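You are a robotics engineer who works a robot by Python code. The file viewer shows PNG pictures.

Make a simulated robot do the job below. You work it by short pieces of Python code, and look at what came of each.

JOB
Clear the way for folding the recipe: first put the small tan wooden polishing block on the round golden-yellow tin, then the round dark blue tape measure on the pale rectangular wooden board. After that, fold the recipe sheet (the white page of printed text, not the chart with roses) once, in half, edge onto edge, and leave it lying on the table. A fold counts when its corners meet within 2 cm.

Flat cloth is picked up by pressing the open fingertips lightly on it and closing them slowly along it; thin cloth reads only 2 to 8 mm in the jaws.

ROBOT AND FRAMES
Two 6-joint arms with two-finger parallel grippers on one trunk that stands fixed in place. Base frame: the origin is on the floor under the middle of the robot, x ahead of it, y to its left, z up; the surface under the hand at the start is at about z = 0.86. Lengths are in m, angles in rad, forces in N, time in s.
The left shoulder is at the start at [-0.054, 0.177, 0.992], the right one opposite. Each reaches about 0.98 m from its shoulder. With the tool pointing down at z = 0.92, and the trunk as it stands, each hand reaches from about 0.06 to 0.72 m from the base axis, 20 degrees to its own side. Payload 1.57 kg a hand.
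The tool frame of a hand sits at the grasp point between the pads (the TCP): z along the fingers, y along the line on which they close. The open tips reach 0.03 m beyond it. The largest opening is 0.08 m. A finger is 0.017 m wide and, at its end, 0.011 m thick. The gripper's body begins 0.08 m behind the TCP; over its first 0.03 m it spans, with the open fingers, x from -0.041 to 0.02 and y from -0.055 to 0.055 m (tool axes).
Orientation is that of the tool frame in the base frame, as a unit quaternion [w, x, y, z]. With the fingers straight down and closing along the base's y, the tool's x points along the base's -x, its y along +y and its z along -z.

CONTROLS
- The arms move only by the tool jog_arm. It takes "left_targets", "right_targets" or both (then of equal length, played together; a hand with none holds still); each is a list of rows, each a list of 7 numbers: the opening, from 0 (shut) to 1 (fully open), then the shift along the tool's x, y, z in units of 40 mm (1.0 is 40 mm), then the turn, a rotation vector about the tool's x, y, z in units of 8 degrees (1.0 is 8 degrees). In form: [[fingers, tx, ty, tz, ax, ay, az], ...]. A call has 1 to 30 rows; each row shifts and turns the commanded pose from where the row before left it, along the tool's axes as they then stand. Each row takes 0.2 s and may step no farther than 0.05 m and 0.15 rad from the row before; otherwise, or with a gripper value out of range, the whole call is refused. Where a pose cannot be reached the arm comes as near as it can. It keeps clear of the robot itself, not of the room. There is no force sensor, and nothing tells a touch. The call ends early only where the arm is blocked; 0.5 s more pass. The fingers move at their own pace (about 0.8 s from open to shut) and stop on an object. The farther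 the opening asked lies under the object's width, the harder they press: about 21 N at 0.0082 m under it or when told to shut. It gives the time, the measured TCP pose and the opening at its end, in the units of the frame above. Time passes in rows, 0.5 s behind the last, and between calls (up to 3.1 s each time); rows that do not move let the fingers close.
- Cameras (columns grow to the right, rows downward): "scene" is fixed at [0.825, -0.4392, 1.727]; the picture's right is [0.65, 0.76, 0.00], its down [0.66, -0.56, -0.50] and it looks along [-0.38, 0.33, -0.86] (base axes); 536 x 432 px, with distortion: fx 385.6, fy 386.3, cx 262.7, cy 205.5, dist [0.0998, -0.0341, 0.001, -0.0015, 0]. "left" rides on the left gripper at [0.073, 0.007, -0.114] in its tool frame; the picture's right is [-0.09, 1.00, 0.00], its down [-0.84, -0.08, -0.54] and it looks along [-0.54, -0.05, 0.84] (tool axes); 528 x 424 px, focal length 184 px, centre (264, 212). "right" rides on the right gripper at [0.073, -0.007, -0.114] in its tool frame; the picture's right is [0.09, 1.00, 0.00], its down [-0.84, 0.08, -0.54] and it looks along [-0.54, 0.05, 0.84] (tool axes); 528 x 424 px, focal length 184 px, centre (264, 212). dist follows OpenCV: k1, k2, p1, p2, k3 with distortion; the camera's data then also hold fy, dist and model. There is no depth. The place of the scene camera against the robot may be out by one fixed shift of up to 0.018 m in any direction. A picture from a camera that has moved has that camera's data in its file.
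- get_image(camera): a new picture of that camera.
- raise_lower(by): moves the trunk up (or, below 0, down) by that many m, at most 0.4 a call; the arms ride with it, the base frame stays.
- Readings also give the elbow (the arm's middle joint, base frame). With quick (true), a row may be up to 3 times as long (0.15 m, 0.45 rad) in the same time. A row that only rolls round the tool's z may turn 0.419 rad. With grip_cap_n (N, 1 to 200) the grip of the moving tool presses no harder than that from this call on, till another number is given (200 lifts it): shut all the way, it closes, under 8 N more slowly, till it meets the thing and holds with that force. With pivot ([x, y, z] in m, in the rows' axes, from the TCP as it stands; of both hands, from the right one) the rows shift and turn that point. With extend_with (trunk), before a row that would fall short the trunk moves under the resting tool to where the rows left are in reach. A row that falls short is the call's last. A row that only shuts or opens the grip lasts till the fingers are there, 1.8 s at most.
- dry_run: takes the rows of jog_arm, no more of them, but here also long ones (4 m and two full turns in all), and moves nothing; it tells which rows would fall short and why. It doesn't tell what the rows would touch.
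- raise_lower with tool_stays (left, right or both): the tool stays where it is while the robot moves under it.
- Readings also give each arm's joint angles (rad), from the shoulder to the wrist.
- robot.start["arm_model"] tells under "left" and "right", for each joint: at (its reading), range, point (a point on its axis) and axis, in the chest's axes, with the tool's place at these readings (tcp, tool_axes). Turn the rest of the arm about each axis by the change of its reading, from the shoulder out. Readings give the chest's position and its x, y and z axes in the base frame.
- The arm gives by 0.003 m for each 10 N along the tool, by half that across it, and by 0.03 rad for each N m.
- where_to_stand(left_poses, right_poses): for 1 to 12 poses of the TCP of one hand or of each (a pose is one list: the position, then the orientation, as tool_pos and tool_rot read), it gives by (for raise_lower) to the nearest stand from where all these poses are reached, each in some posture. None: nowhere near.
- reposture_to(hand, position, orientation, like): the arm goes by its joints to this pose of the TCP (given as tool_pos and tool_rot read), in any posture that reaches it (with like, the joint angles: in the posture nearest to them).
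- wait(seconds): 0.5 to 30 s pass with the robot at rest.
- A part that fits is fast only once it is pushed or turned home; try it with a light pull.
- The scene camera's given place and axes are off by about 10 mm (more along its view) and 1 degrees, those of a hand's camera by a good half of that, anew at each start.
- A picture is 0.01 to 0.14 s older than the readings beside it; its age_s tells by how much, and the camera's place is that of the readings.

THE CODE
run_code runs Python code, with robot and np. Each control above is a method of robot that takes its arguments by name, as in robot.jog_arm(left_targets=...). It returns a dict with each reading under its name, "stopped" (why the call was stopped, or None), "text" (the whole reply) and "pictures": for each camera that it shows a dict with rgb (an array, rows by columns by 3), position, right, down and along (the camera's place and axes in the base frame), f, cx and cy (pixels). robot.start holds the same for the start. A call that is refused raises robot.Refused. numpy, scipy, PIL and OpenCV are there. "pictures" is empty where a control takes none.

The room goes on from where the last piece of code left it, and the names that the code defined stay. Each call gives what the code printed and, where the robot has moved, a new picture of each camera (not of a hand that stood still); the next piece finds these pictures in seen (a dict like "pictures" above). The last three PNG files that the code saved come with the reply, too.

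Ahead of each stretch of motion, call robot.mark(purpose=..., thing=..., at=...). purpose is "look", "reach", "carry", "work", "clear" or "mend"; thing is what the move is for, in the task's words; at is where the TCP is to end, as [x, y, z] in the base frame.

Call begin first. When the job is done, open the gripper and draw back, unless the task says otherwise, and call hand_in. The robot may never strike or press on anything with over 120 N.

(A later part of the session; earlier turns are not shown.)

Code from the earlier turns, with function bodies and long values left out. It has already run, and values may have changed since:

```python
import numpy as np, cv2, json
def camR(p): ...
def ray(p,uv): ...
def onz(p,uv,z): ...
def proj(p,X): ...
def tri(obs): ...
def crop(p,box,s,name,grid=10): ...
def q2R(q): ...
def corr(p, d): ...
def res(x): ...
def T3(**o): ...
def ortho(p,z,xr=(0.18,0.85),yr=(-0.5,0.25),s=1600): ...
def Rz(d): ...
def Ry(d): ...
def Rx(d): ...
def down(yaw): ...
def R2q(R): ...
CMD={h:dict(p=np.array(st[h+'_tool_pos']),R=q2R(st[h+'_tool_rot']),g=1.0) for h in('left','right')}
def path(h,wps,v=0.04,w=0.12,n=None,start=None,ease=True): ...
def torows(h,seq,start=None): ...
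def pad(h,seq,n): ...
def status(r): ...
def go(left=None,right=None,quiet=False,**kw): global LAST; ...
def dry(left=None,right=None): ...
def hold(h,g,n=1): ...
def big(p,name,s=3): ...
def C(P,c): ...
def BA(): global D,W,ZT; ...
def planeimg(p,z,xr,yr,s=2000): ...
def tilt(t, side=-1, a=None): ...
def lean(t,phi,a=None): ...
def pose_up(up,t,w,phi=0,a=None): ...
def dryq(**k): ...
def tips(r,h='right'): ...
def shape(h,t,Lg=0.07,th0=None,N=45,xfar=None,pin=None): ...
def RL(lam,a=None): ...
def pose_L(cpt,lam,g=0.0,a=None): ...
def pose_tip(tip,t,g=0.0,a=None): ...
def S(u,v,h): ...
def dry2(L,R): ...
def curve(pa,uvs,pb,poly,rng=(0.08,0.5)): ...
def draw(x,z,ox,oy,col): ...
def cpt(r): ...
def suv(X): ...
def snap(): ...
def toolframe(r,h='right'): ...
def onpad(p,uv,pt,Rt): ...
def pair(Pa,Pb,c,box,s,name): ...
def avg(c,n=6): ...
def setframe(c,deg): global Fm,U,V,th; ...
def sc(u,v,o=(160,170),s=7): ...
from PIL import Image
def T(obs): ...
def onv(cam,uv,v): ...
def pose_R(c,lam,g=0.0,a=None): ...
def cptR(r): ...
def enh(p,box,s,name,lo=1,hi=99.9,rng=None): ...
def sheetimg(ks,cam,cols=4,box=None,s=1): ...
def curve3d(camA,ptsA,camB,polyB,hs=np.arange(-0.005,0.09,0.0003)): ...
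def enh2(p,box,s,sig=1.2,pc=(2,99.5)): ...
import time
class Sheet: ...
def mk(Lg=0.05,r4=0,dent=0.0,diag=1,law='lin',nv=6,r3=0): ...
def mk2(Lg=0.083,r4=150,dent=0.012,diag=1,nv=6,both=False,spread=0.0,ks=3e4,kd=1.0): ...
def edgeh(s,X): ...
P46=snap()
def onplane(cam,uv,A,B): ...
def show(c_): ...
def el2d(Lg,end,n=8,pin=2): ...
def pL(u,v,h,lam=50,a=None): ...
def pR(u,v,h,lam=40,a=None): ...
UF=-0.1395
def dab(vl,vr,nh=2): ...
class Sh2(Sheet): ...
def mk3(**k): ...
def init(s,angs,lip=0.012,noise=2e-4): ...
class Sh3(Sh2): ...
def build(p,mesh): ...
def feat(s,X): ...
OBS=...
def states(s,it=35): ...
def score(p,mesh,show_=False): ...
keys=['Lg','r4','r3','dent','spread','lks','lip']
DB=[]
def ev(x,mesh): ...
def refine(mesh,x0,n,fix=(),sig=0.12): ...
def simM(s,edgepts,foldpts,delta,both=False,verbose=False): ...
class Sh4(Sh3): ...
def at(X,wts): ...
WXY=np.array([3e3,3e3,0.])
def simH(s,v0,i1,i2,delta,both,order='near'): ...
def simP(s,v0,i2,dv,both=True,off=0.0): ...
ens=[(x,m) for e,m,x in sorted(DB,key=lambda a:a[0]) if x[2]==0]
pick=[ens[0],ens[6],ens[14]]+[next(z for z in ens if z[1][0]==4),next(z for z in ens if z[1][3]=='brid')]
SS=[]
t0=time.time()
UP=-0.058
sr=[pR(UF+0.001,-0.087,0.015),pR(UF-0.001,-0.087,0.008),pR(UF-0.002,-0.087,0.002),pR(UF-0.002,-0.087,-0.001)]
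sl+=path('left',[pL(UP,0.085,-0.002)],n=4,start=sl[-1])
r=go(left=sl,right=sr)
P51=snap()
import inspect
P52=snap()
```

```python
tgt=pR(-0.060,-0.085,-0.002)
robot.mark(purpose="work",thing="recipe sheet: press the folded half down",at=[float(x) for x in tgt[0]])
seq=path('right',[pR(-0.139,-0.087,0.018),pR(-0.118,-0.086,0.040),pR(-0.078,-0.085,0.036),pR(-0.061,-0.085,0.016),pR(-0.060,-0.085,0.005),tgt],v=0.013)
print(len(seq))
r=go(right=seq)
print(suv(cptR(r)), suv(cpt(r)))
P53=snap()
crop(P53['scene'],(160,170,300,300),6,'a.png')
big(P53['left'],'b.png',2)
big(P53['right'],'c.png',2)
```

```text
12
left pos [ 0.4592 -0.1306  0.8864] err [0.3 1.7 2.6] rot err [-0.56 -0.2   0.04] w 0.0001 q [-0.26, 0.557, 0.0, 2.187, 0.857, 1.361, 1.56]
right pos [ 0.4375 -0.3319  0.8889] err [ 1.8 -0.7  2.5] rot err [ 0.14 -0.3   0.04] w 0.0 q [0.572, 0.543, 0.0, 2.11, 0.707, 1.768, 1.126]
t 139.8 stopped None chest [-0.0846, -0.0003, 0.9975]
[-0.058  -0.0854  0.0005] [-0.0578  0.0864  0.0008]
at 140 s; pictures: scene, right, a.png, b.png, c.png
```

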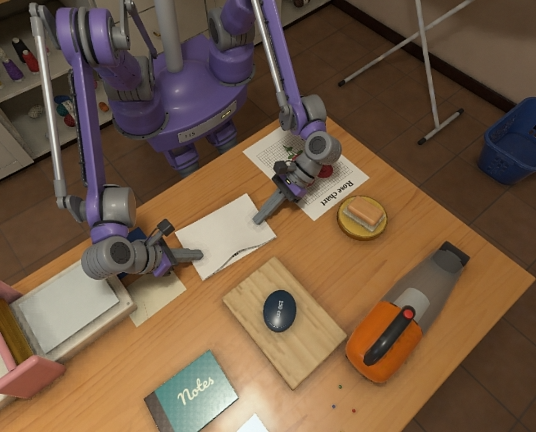

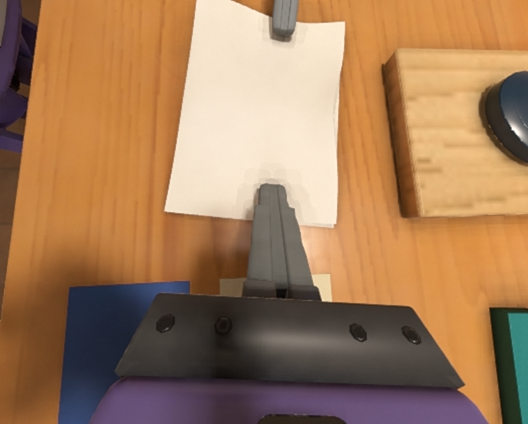

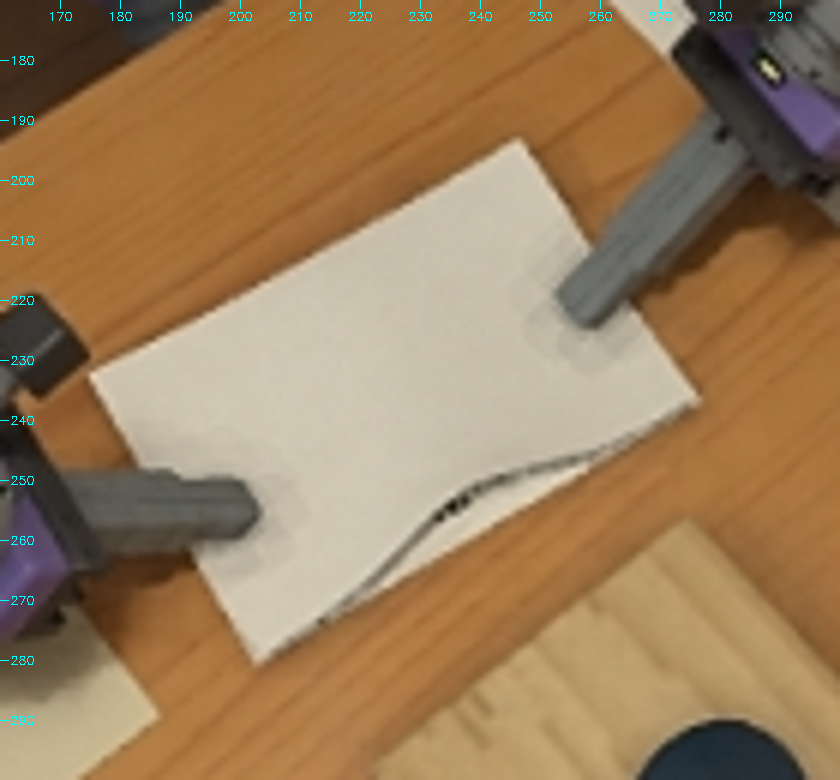

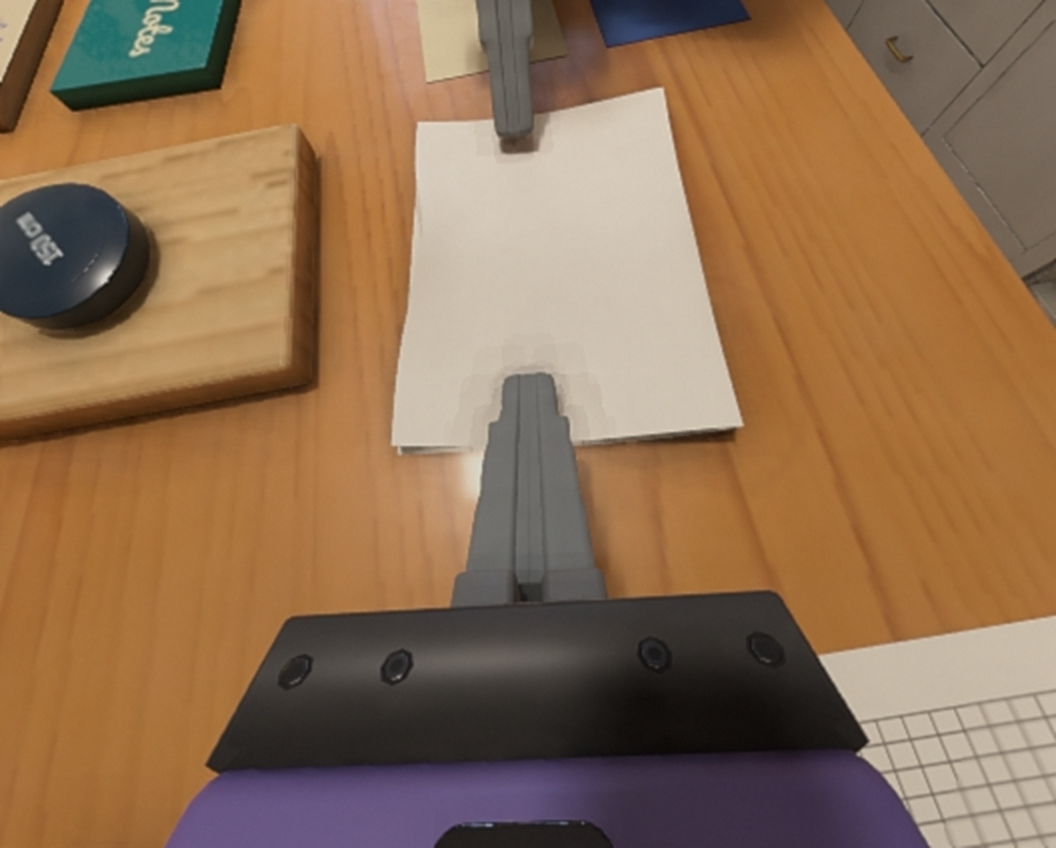

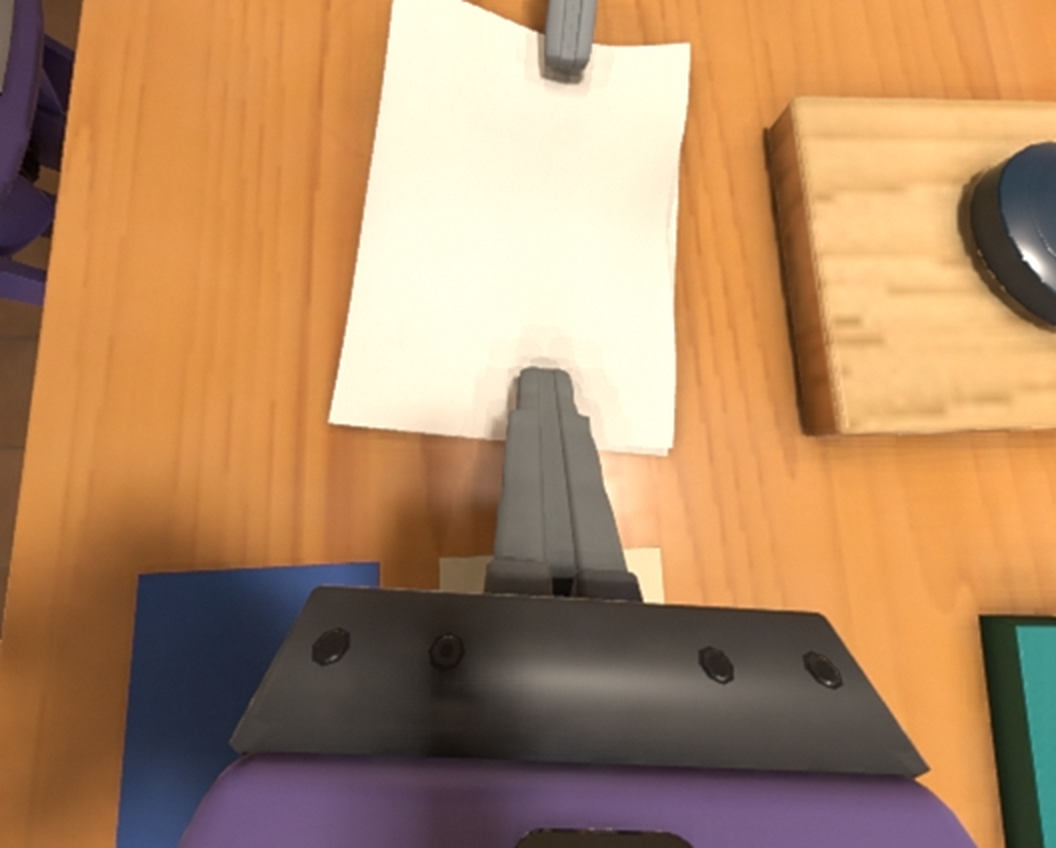

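```python
cs,cl,cr=C(P53,'scene'),C(P53,'left'),C(P53,'right')
print('fold R',T([(cs,(175,232.3)),(cl,(331.5,44)),(cr,(165,211.5))]))
print('fold L',T([(cs,(246.7,193)),(cl,(371.5,213.5))]))
print('flap R',T([(cs,(202.5,280.5)),(cl,(208.5,61)),(cr,(336.5,223.5))]))
print('flap L',T([(cs,(276.7,236.5)),(cl,(196,222)),(cr,(345,21.5))]))
crop(P53['left'],(190,20,350,90),7,'a.png')
crop(P53['right'],(170,0,360,60),6,'b.png')
crop(P53['left'],(180,170,390,240),5,'c.png')
```

```text
fold R (array([-0.1474, -0.1022,  0.005 ]), ([array([-0.2,  0.1]), array([0., 0.]), array([ 0.1, -0.7])],))
fold L (array([-0.1407,  0.1077,  0.0128]), ([array([0.1, 0.2]), array([ 0.7, -0.2])],))
flap R (array([ 0.0005, -0.1041,  0.0022]), ([array([ 0.7, -0.4]), array([ 0. , -0.1]), array([-0.1,  1.9])],))
flap L (array([0.0045, 0.1022, 0.0061]), ([array([-0.3, -0.3]), array([-1.1,  0.9]), array([-0. ,  0.9])],))
at 140 s; pictures: a.png, b.png, c.png
```

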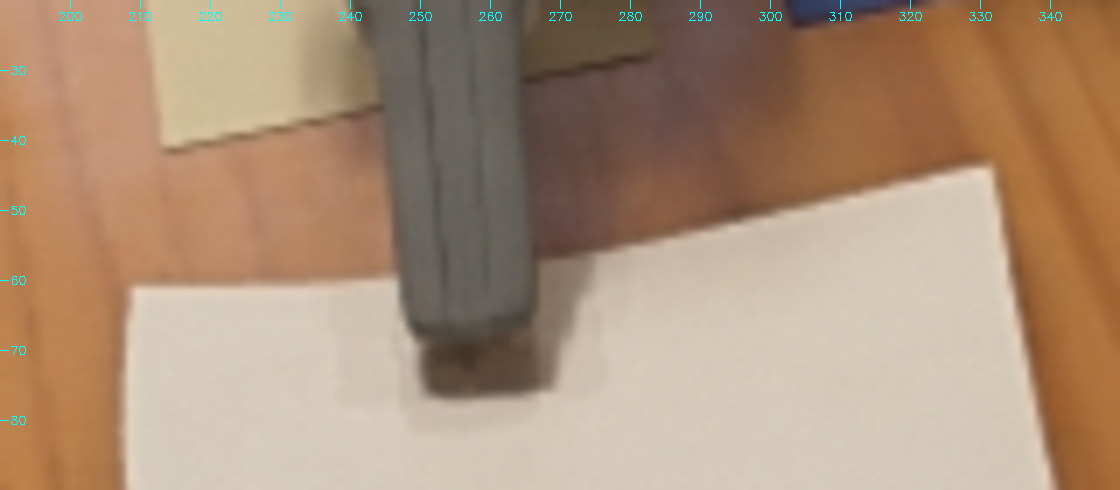

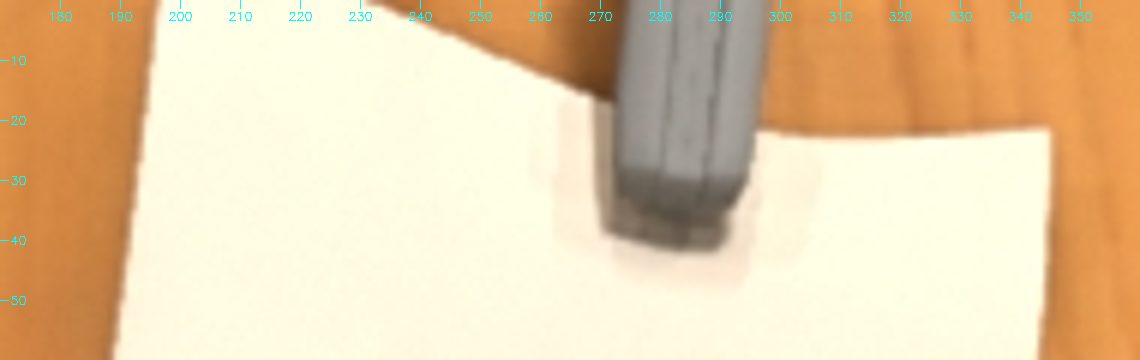

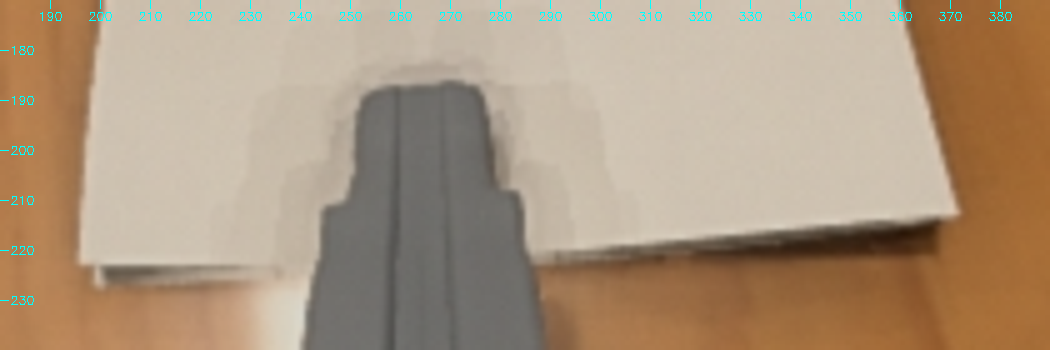

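```python
import time
for h in (0,0.005,0.01,0.015,0.02):
    du=0.0371*(1-np.cos(np.arcsin(h/0.0371)))
    X=S(-0.1485+du,-0.104,h); Y=S(-0.1485+du,0.107,h)
    print(h,[np.round(proj(c,X[None]),1).tolist() for c in (cs,cl,cr)],[np.round(proj(c,Y[None]),1).tolist() for c in (cs,cl,cr)])
for nm,X in (('bR',S(0.001,-0.104,0)),('bL',S(0,0.107,0))):
    print(nm,[np.round(proj(c,X[None]),1).tolist() for c in (cs,cl,cr)])
def simQ(s,i2,v0,oL,oR):
    s.__class__=Sh4; s.setxy([]); np.random.seed(0)
    fin=lambda v,h:[(s.pt(4,v),h),(s.pt(4.5,v),h+0.001)]
    X=init(s,[0,0,2,176,0,-5,-8],lip=0.012)
    nc=fin(-0.087,0.001); foot=lambda v:[(s.pt(i2-0.27,v),0.002),(s.pt(i2+0.27,v),0.002)]
    s.setc(fin(-0.03,0.001)+foot(v0)+foot(-v0)); X=s.solve(X,25); p0=X.copy()
    pin=lambda v,off:[(s.pt(i2,v),at(p0,s.pt(i2,v))+[off,0,0],WXY),(s.pt(8-i2,v),at(p0,s.pt(8-i2,v)),WXY)]
    s.setc(foot(v0)+foot(-v0)); s.setxy(pin(v0,oL)+pin(-v0,oR)); X=s.solve(X,50,rad=0.004); a=s.rep(X)
    s.setc(); s.setxy([]); X=s.solve(X,60,rad=0.004); b=s.rep(X)
    return a,b
t0=time.time()
for s in SS:
    a,b=simQ(s,6.4,0.085,0.002,0.0)
    print(a['ang'],a['hf'],a['dR'],a['dL'],'->',b['ang'],b['hf'],b['dR'],b['dL'], round(time.time()-t0))
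```

```text
0 [[[174.3, 233.4]], [[331.1, 47.8]], [[166.3, 213.5]]] [[[245.2, 193.8]], [[374.1, 216.2]], [[194.6, 7.5]]]
0.005 [[[174.0, 232.6]], [[331.9, 42.9]], [[163.8, 212.8]]] [[[245.2, 192.9]], [[376.7, 214.6]], [[193.4, 1.4]]]
0.01 [[[173.8, 231.9]], [[332.2, 37.9]], [[162.1, 212.1]]] [[[245.3, 192.2]], [[378.5, 212.8]], [[192.8, -5.1]]]
0.015 [[[173.7, 231.6]], [[331.9, 32.8]], [[161.3, 211.5]]] [[[245.6, 191.6]], [[379.5, 211.1]], [[192.9, -11.8]]]
0.02 [[[173.8, 231.4]], [[330.7, 27.5]], [[161.6, 210.8]]] [[[246.0, 191.3]], [[379.3, 209.3]], [[194.1, -18.7]]]
bR [[[203.4, 280.6]], [[208.8, 62.9]], [[335.8, 225.5]]]
bL [[[276.8, 235.0]], [[202.6, 229.4]], [[337.9, 24.7]]]
[0, 0, 19, 152, 24, -13, -23] [7, 18] [-6, 1, 24] [0, -6, 8] -> [0, 0, 42, 112, 43, 6, -20] [25, 25] [2, 3, 9] [2, -3, 9] 1
[0, 0, 19, 153, 23, -13, -23] [7, 17] [-6, 1, 24] [0, -6, 8] -> [0, 0, 38, 116, 43, 4, -21] [23, 23] [1, 3, 9] [1, -3, 10] 2
[0, 0, 27, 147, 30, -18, -21] [16, 19] [-6, 1, 23] [2, -6, 8] -> [0, 0, 41, 117, 44, -1, -17] [25, 25] [4, 3, 11] [4, -3, 11] 3
[0, 0, 33, 145, 33, -31, -62] [21, 20] [-19, 1, 36] [-18, -2, 36] -> [0, 0, 42, 112, 44, 2, -20] [25, 25] [0, 2, 5] [0, -2, 4] 4
[0, 0, 23, 152, 24, -14, -27] [16, 22] [-8, 1, 28] [-1, -7, 8] -> [0, 0, 51, 104, 49, 0, -19] [29, 29] [5, 2, 11] [5, -4, 4] 5
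at 140 s; pictures: none, as the robot has not moved
```

```python
for k,v in OBS.items(): print(k,v)
import re
Ps=sorted([k for k in globals() if re.fullmatch(r'P\d+[a-z]?',k)],key=lambda k:int(re.findall(r'\d+',k)[0])); print(Ps)
def sheetmontage(names,cam,box,s,name,ncol=4):
    ims=[]
    for n in names:
        P=globals()[n]
        if cam not in P: continue
        im=Image.fromarray(P[cam]['rgb']).crop(box); im=np.array(im.resize((int(im.width*s),int(im.height*s)),Image.BICUBIC)).copy()
        cv2.putText(im,n,(5,20),0,0.7,(0,255,255),2); ims.append(im)
    while len(ims)%ncol: ims.append(np.zeros_like(ims[0]))
    Image.fromarray(np.vstack([np.hstack(ims[i:i+ncol]) for i in range(0,len(ims),ncol)])).save(name)
nm=[n for n in Ps if int(re.findall(r'\d+',n)[0])>=38]
sheetmontage(nm,'scene',(160,165,330,320),2.2,'a.png')
sheetmontage(nm,'left',(120,0,440,260),1.2,'b.png')
sheetmontage(nm,'right',(120,0,440,260),1.2,'c.png')
```

```text
o47 {'hR': 19, 'hL': 27, 'hB': 24, 'uB': -15}
o50 {'hR': 30, 'hL': 27, 'hB': 37, 'fR': 17, 'fL': 21, 'uB': -9}
o46 {'hR': 2, 'hL': 6, 'hB': 21, 'fR': 46, 'fL': 34, 'uR': 27, 'uL': 21, 'uB': 12, 'vR': 15, 'vL': 7}
o44 {'hR': 17, 'hL': 8, 'hB': 18, 'fR': 11, 'fL': 15, 'uB': -15}
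o45 {'hB': 14, 'fR': 53, 'fL': 28}
o39 {'hR': 2, 'hL': 54, 'hB': 11, 'fL': 17, 'uB': -11}
o40 {'hR': 2, 'hL': 24, 'fR': 43, 'fL': 40, 'uR': 22, 'uL': 27, 'vR': 8, 'vL': -2}
['P0', 'P1', 'P2', 'P3', 'P4', 'P5', 'P6', 'P7', 'P8', 'P9', 'P10', 'P11', 'P12', 'P13', 'P14', 'P15', 'P16', 'P17', 'P18', 'P19', 'P20', 'P21', 'P22', 'P23', 'P24', 'P25', 'P26', 'P27', 'P28', 'P29', 'P30', 'P31', 'P32', 'P33', 'P34', 'P35', 'P36', 'P37', 'P38', 'P39', 'P40', 'P41', 'P42', 'P43', 'P44', 'P45', 'P46', 'P47', 'P48', 'P49', 'P50', 'P51', 'P52', 'P53']
at 140 s; pictures: a.png, b.png, c.png
```

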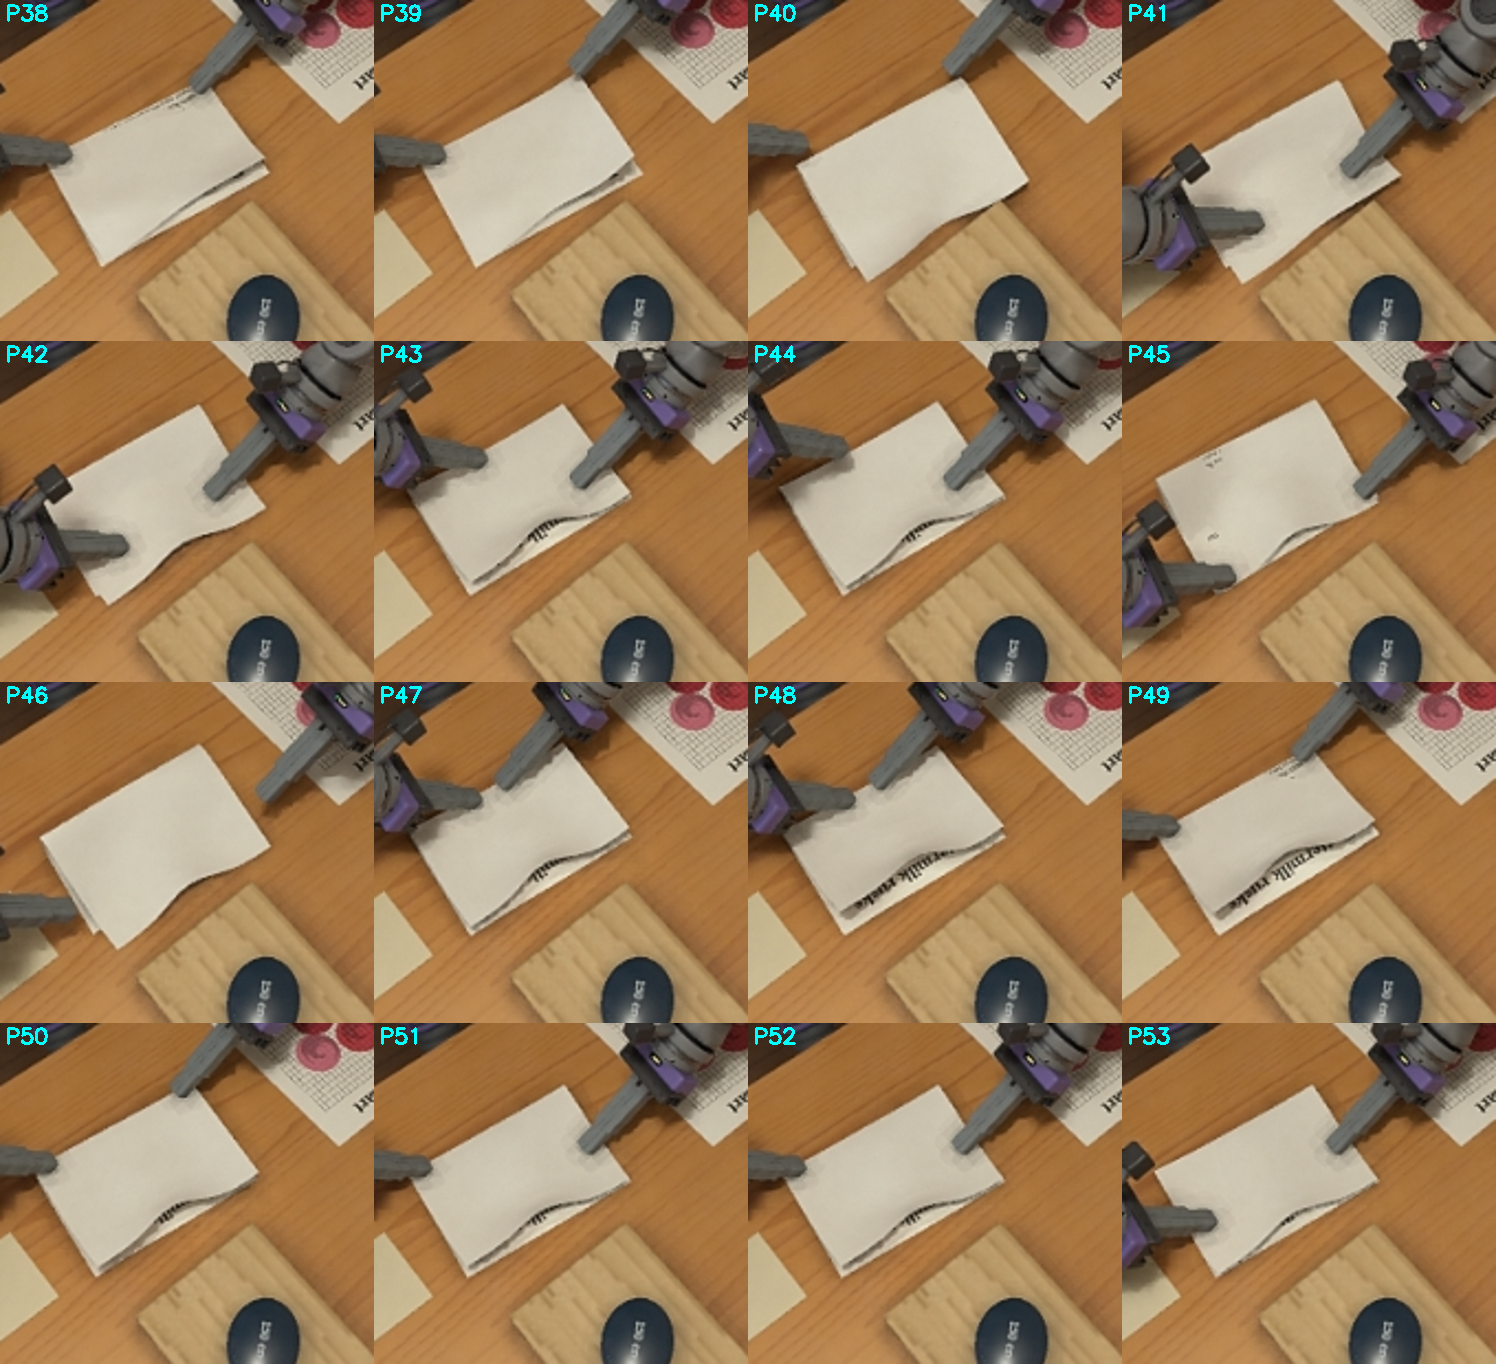

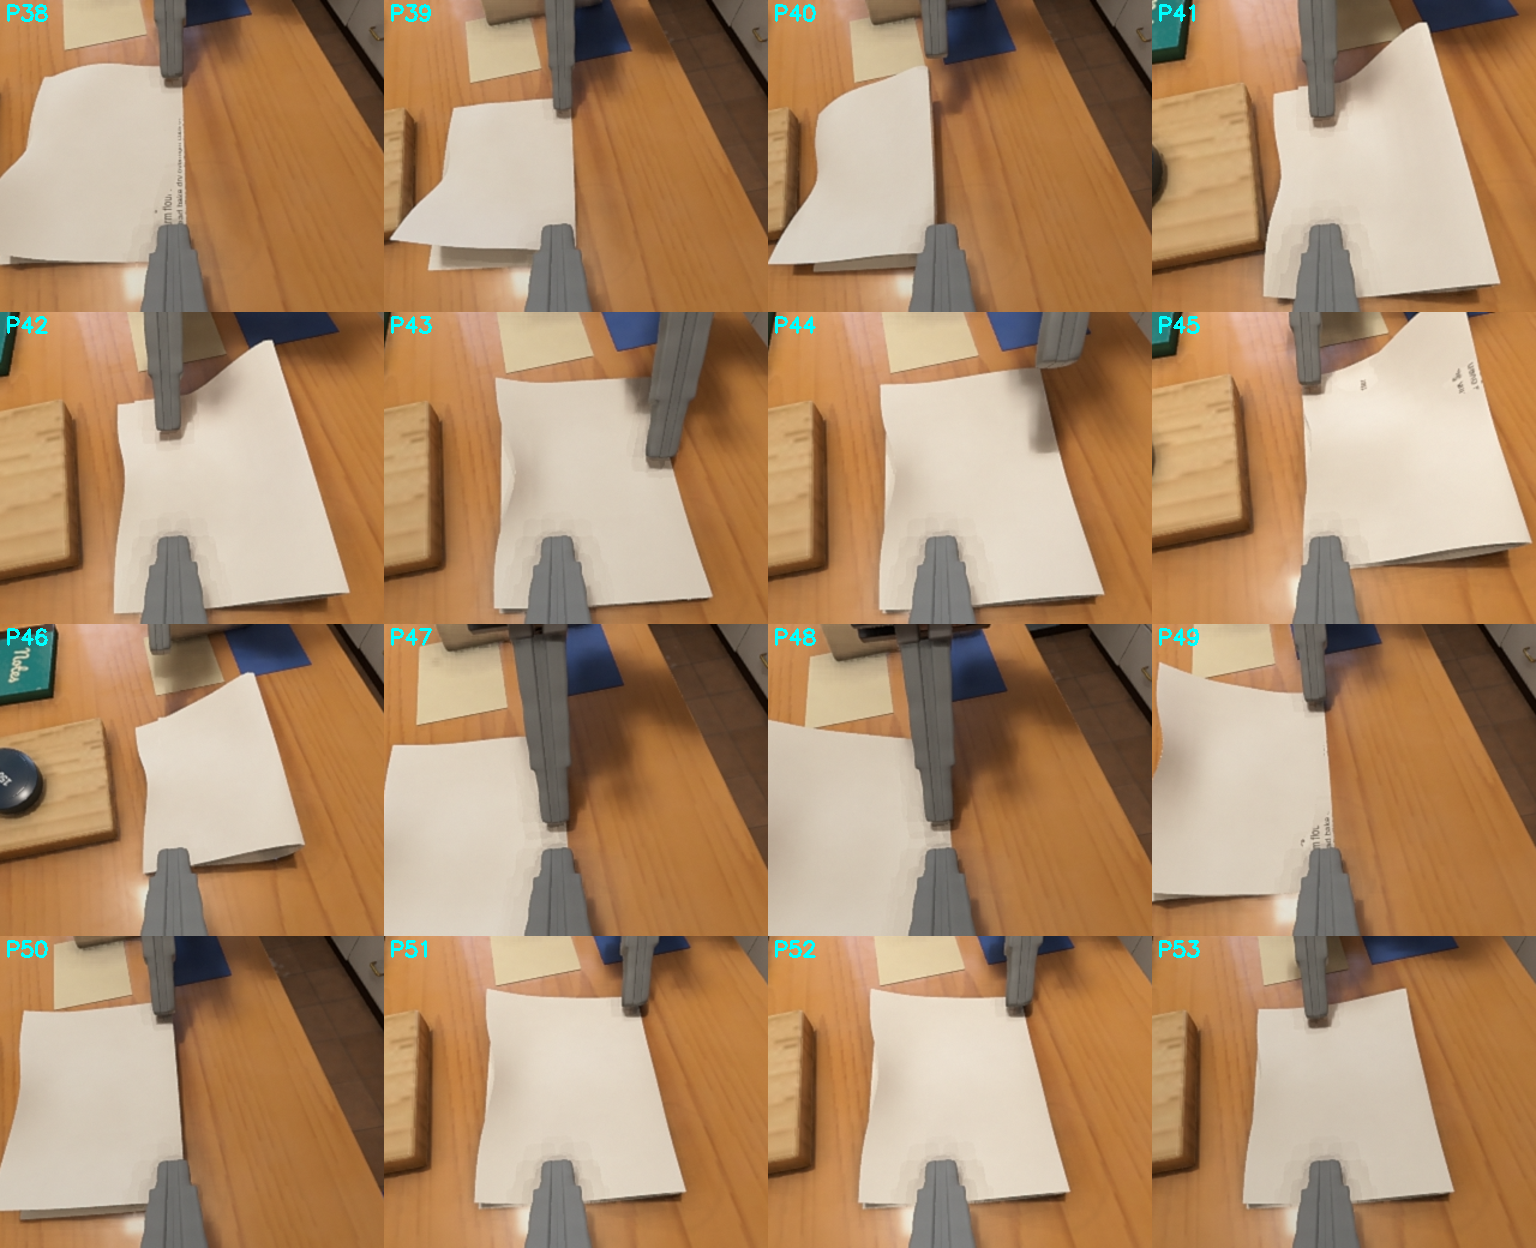

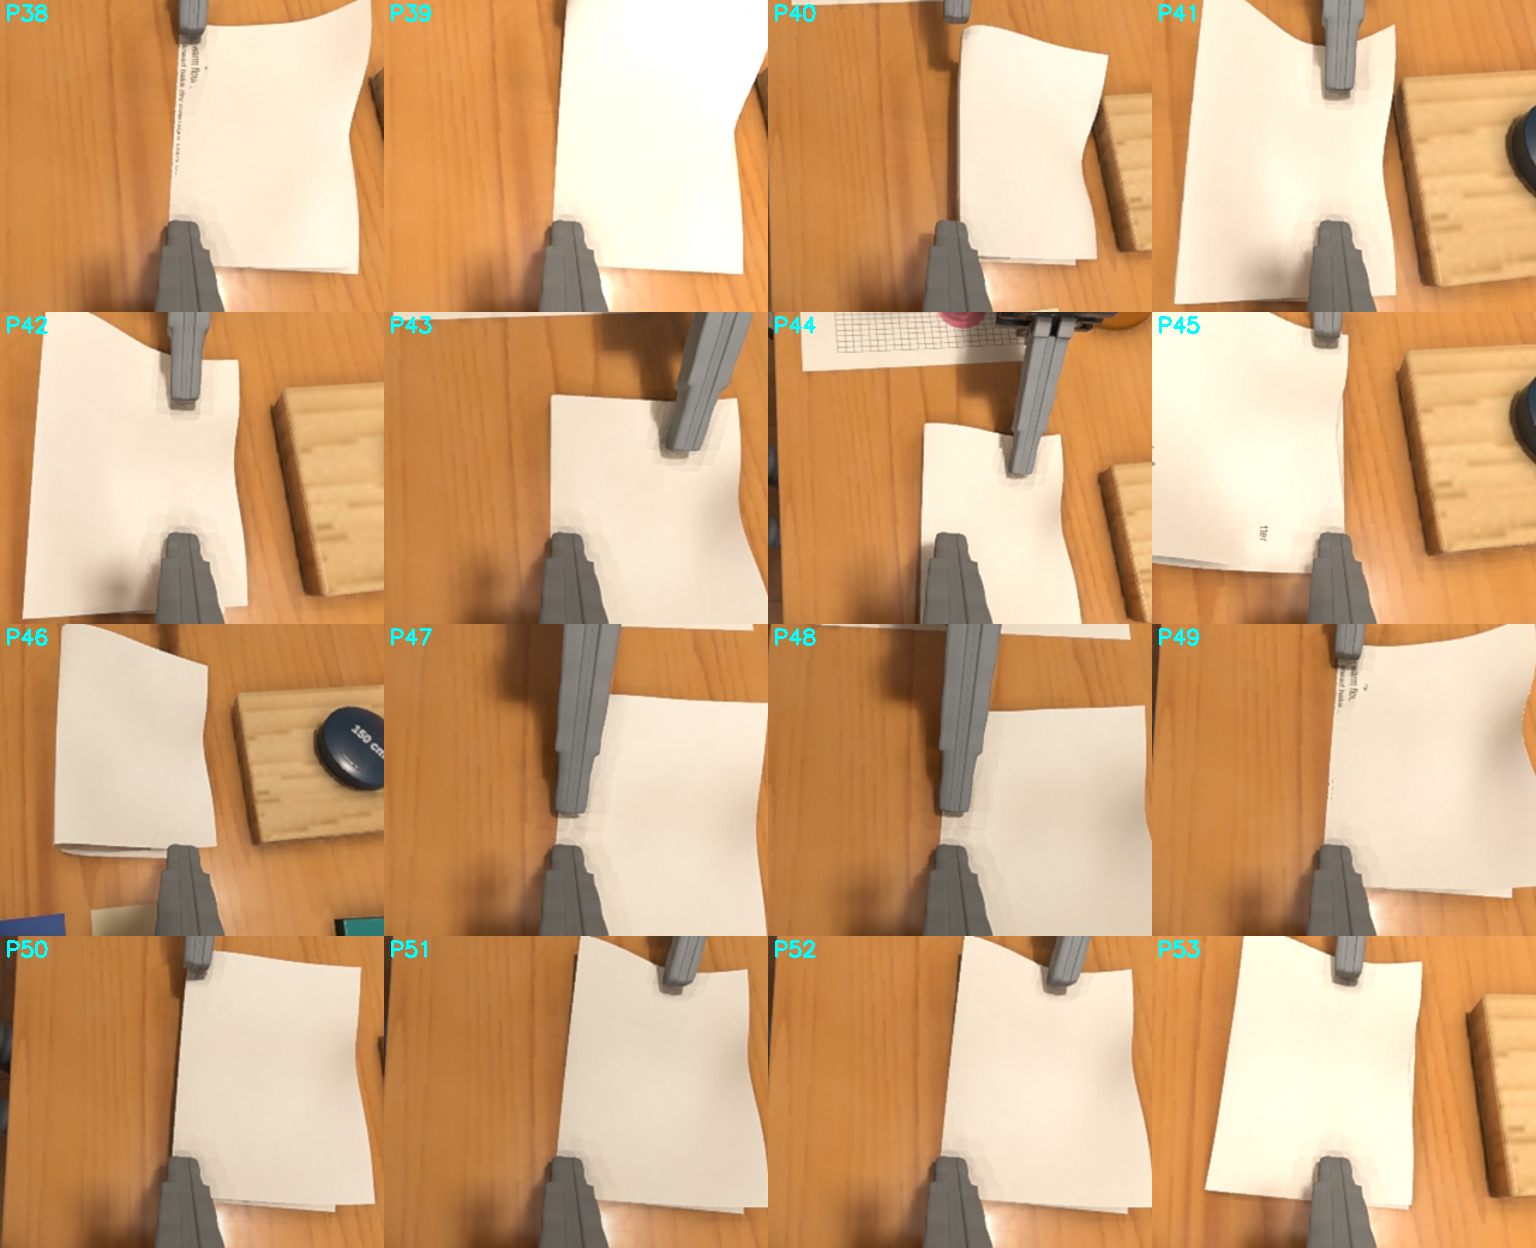

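```python
nm=[n for n in Ps if 10<=int(re.findall(r'\d+',n)[0])<38]
sheetmontage(nm,'scene',(140,140,350,350),1.4,'a.png',ncol=6)
sheetmontage(nm,'left',(0,0,528,300),0.62,'b.png',ncol=5)
sheetmontage(nm,'right',(0,0,528,300),0.62,'c.png',ncol=5)
```

```text
at 140 s; pictures: a.png, b.png, c.png
```

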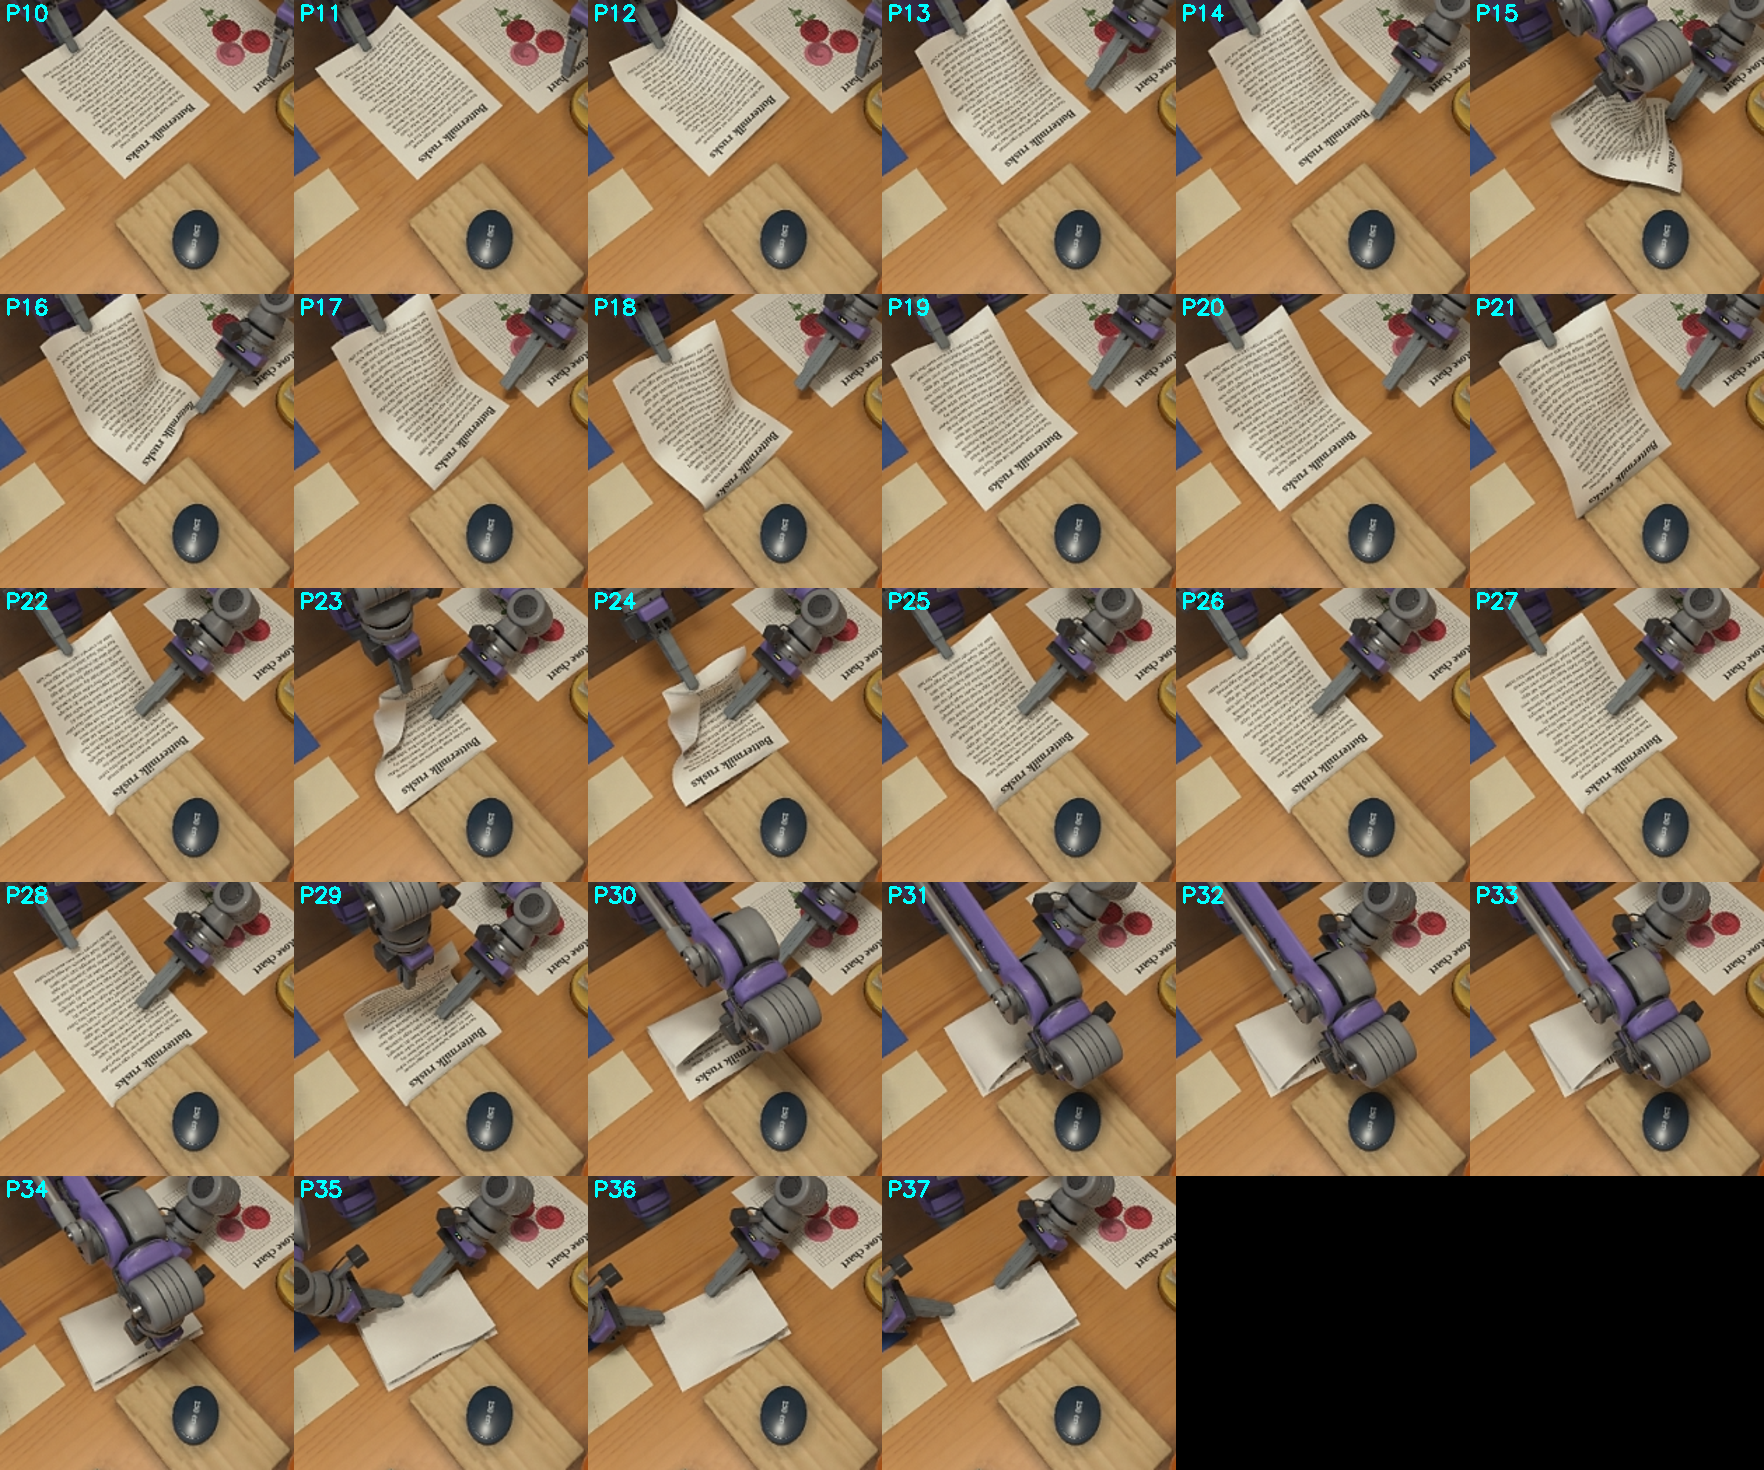

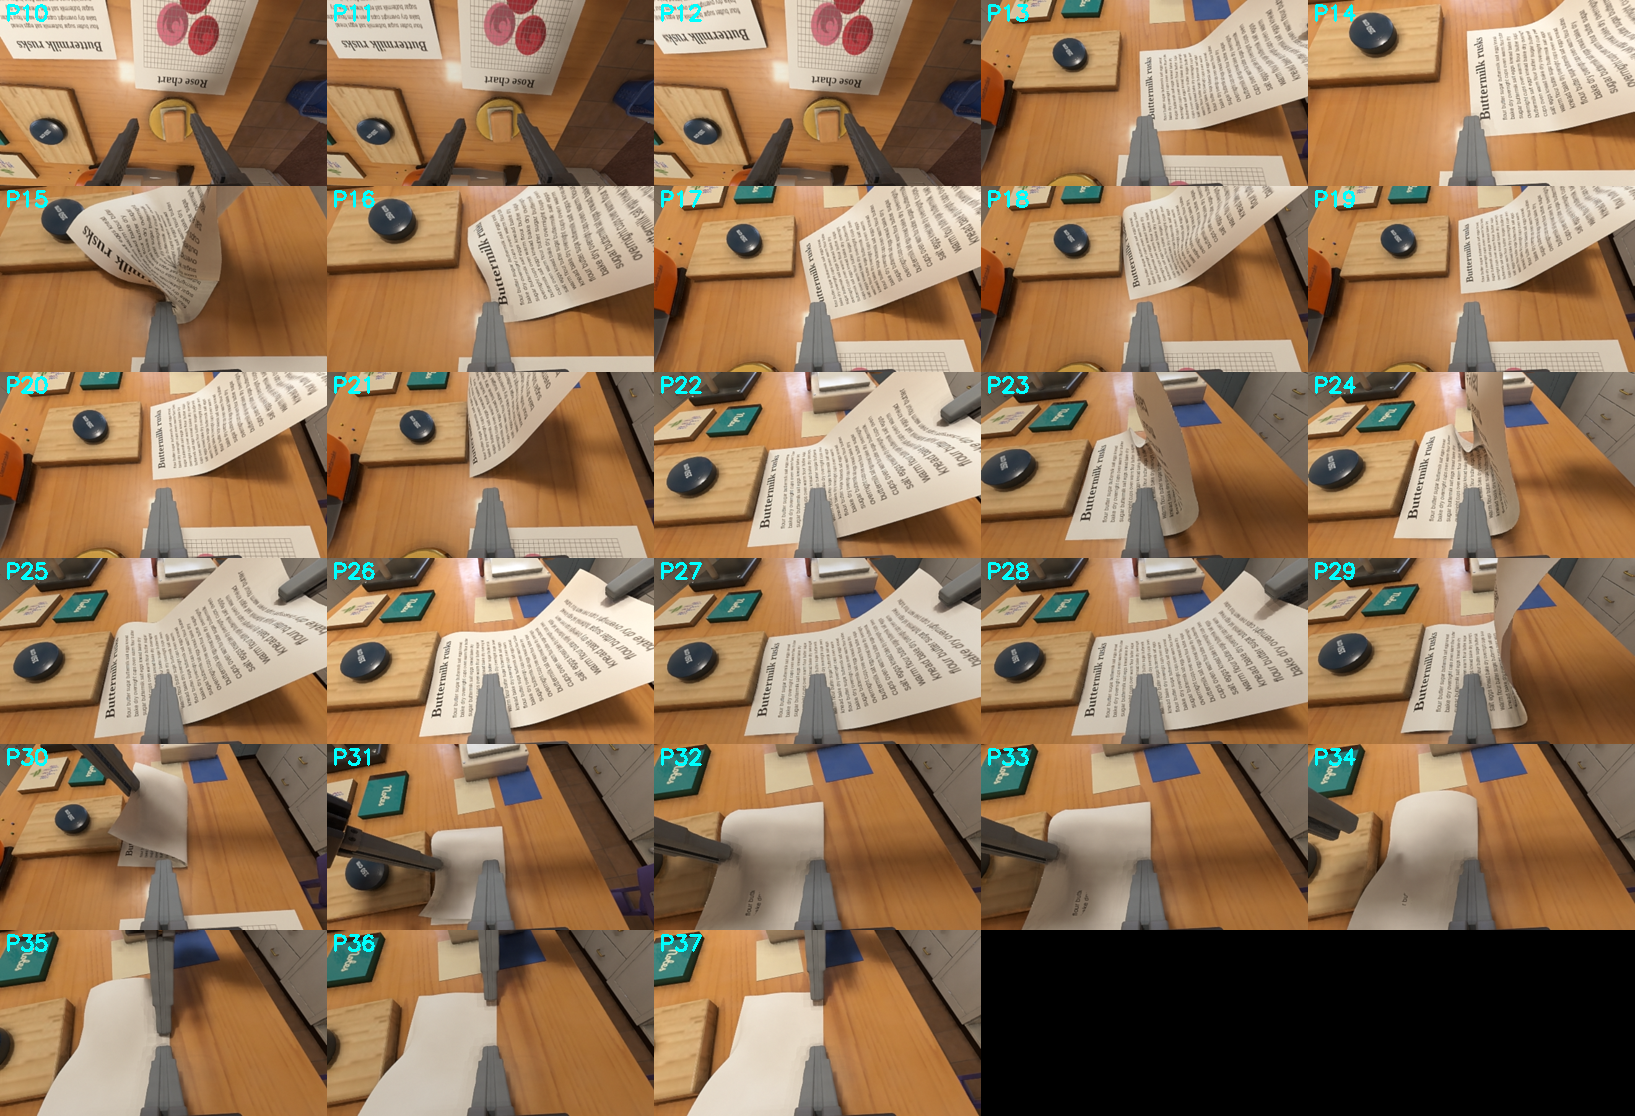

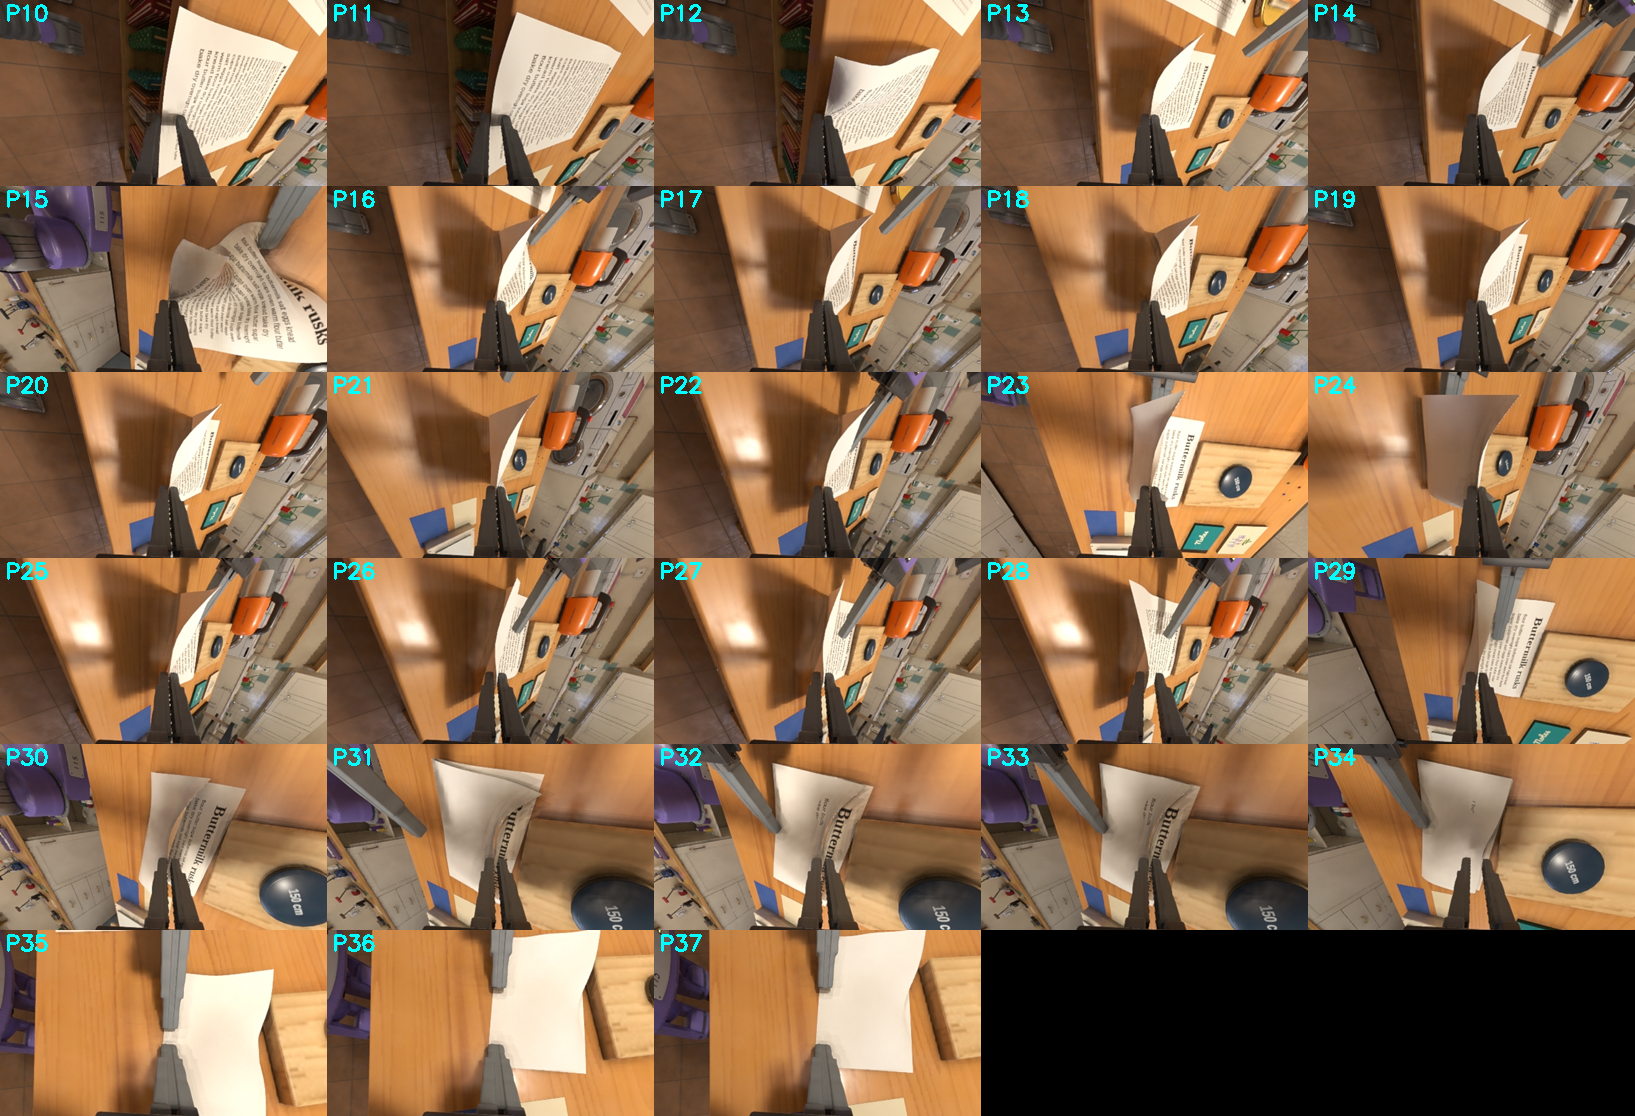

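```python
def avgsnap(cam,n=6):
    ps=[robot.get_image(camera=cam)['pictures'][cam] for _ in range(n)]
    p=dict(ps[-1]); p['rgb']=np.mean([q['rgb'].astype(float) for q in ps],0).round().astype(np.uint8); return p
A53={c:avgsnap(c) for c in ('left','right','scene')}
crop(A53['left'],(275,195,385,235),12,'a.png')
crop(P46['left'],(225,160,390,230),8,'b.png')
crop(P46['right'],(150,160,320,215),8,'c.png')
```

```text
at 140 s; pictures: a.png, b.png, c.png
```

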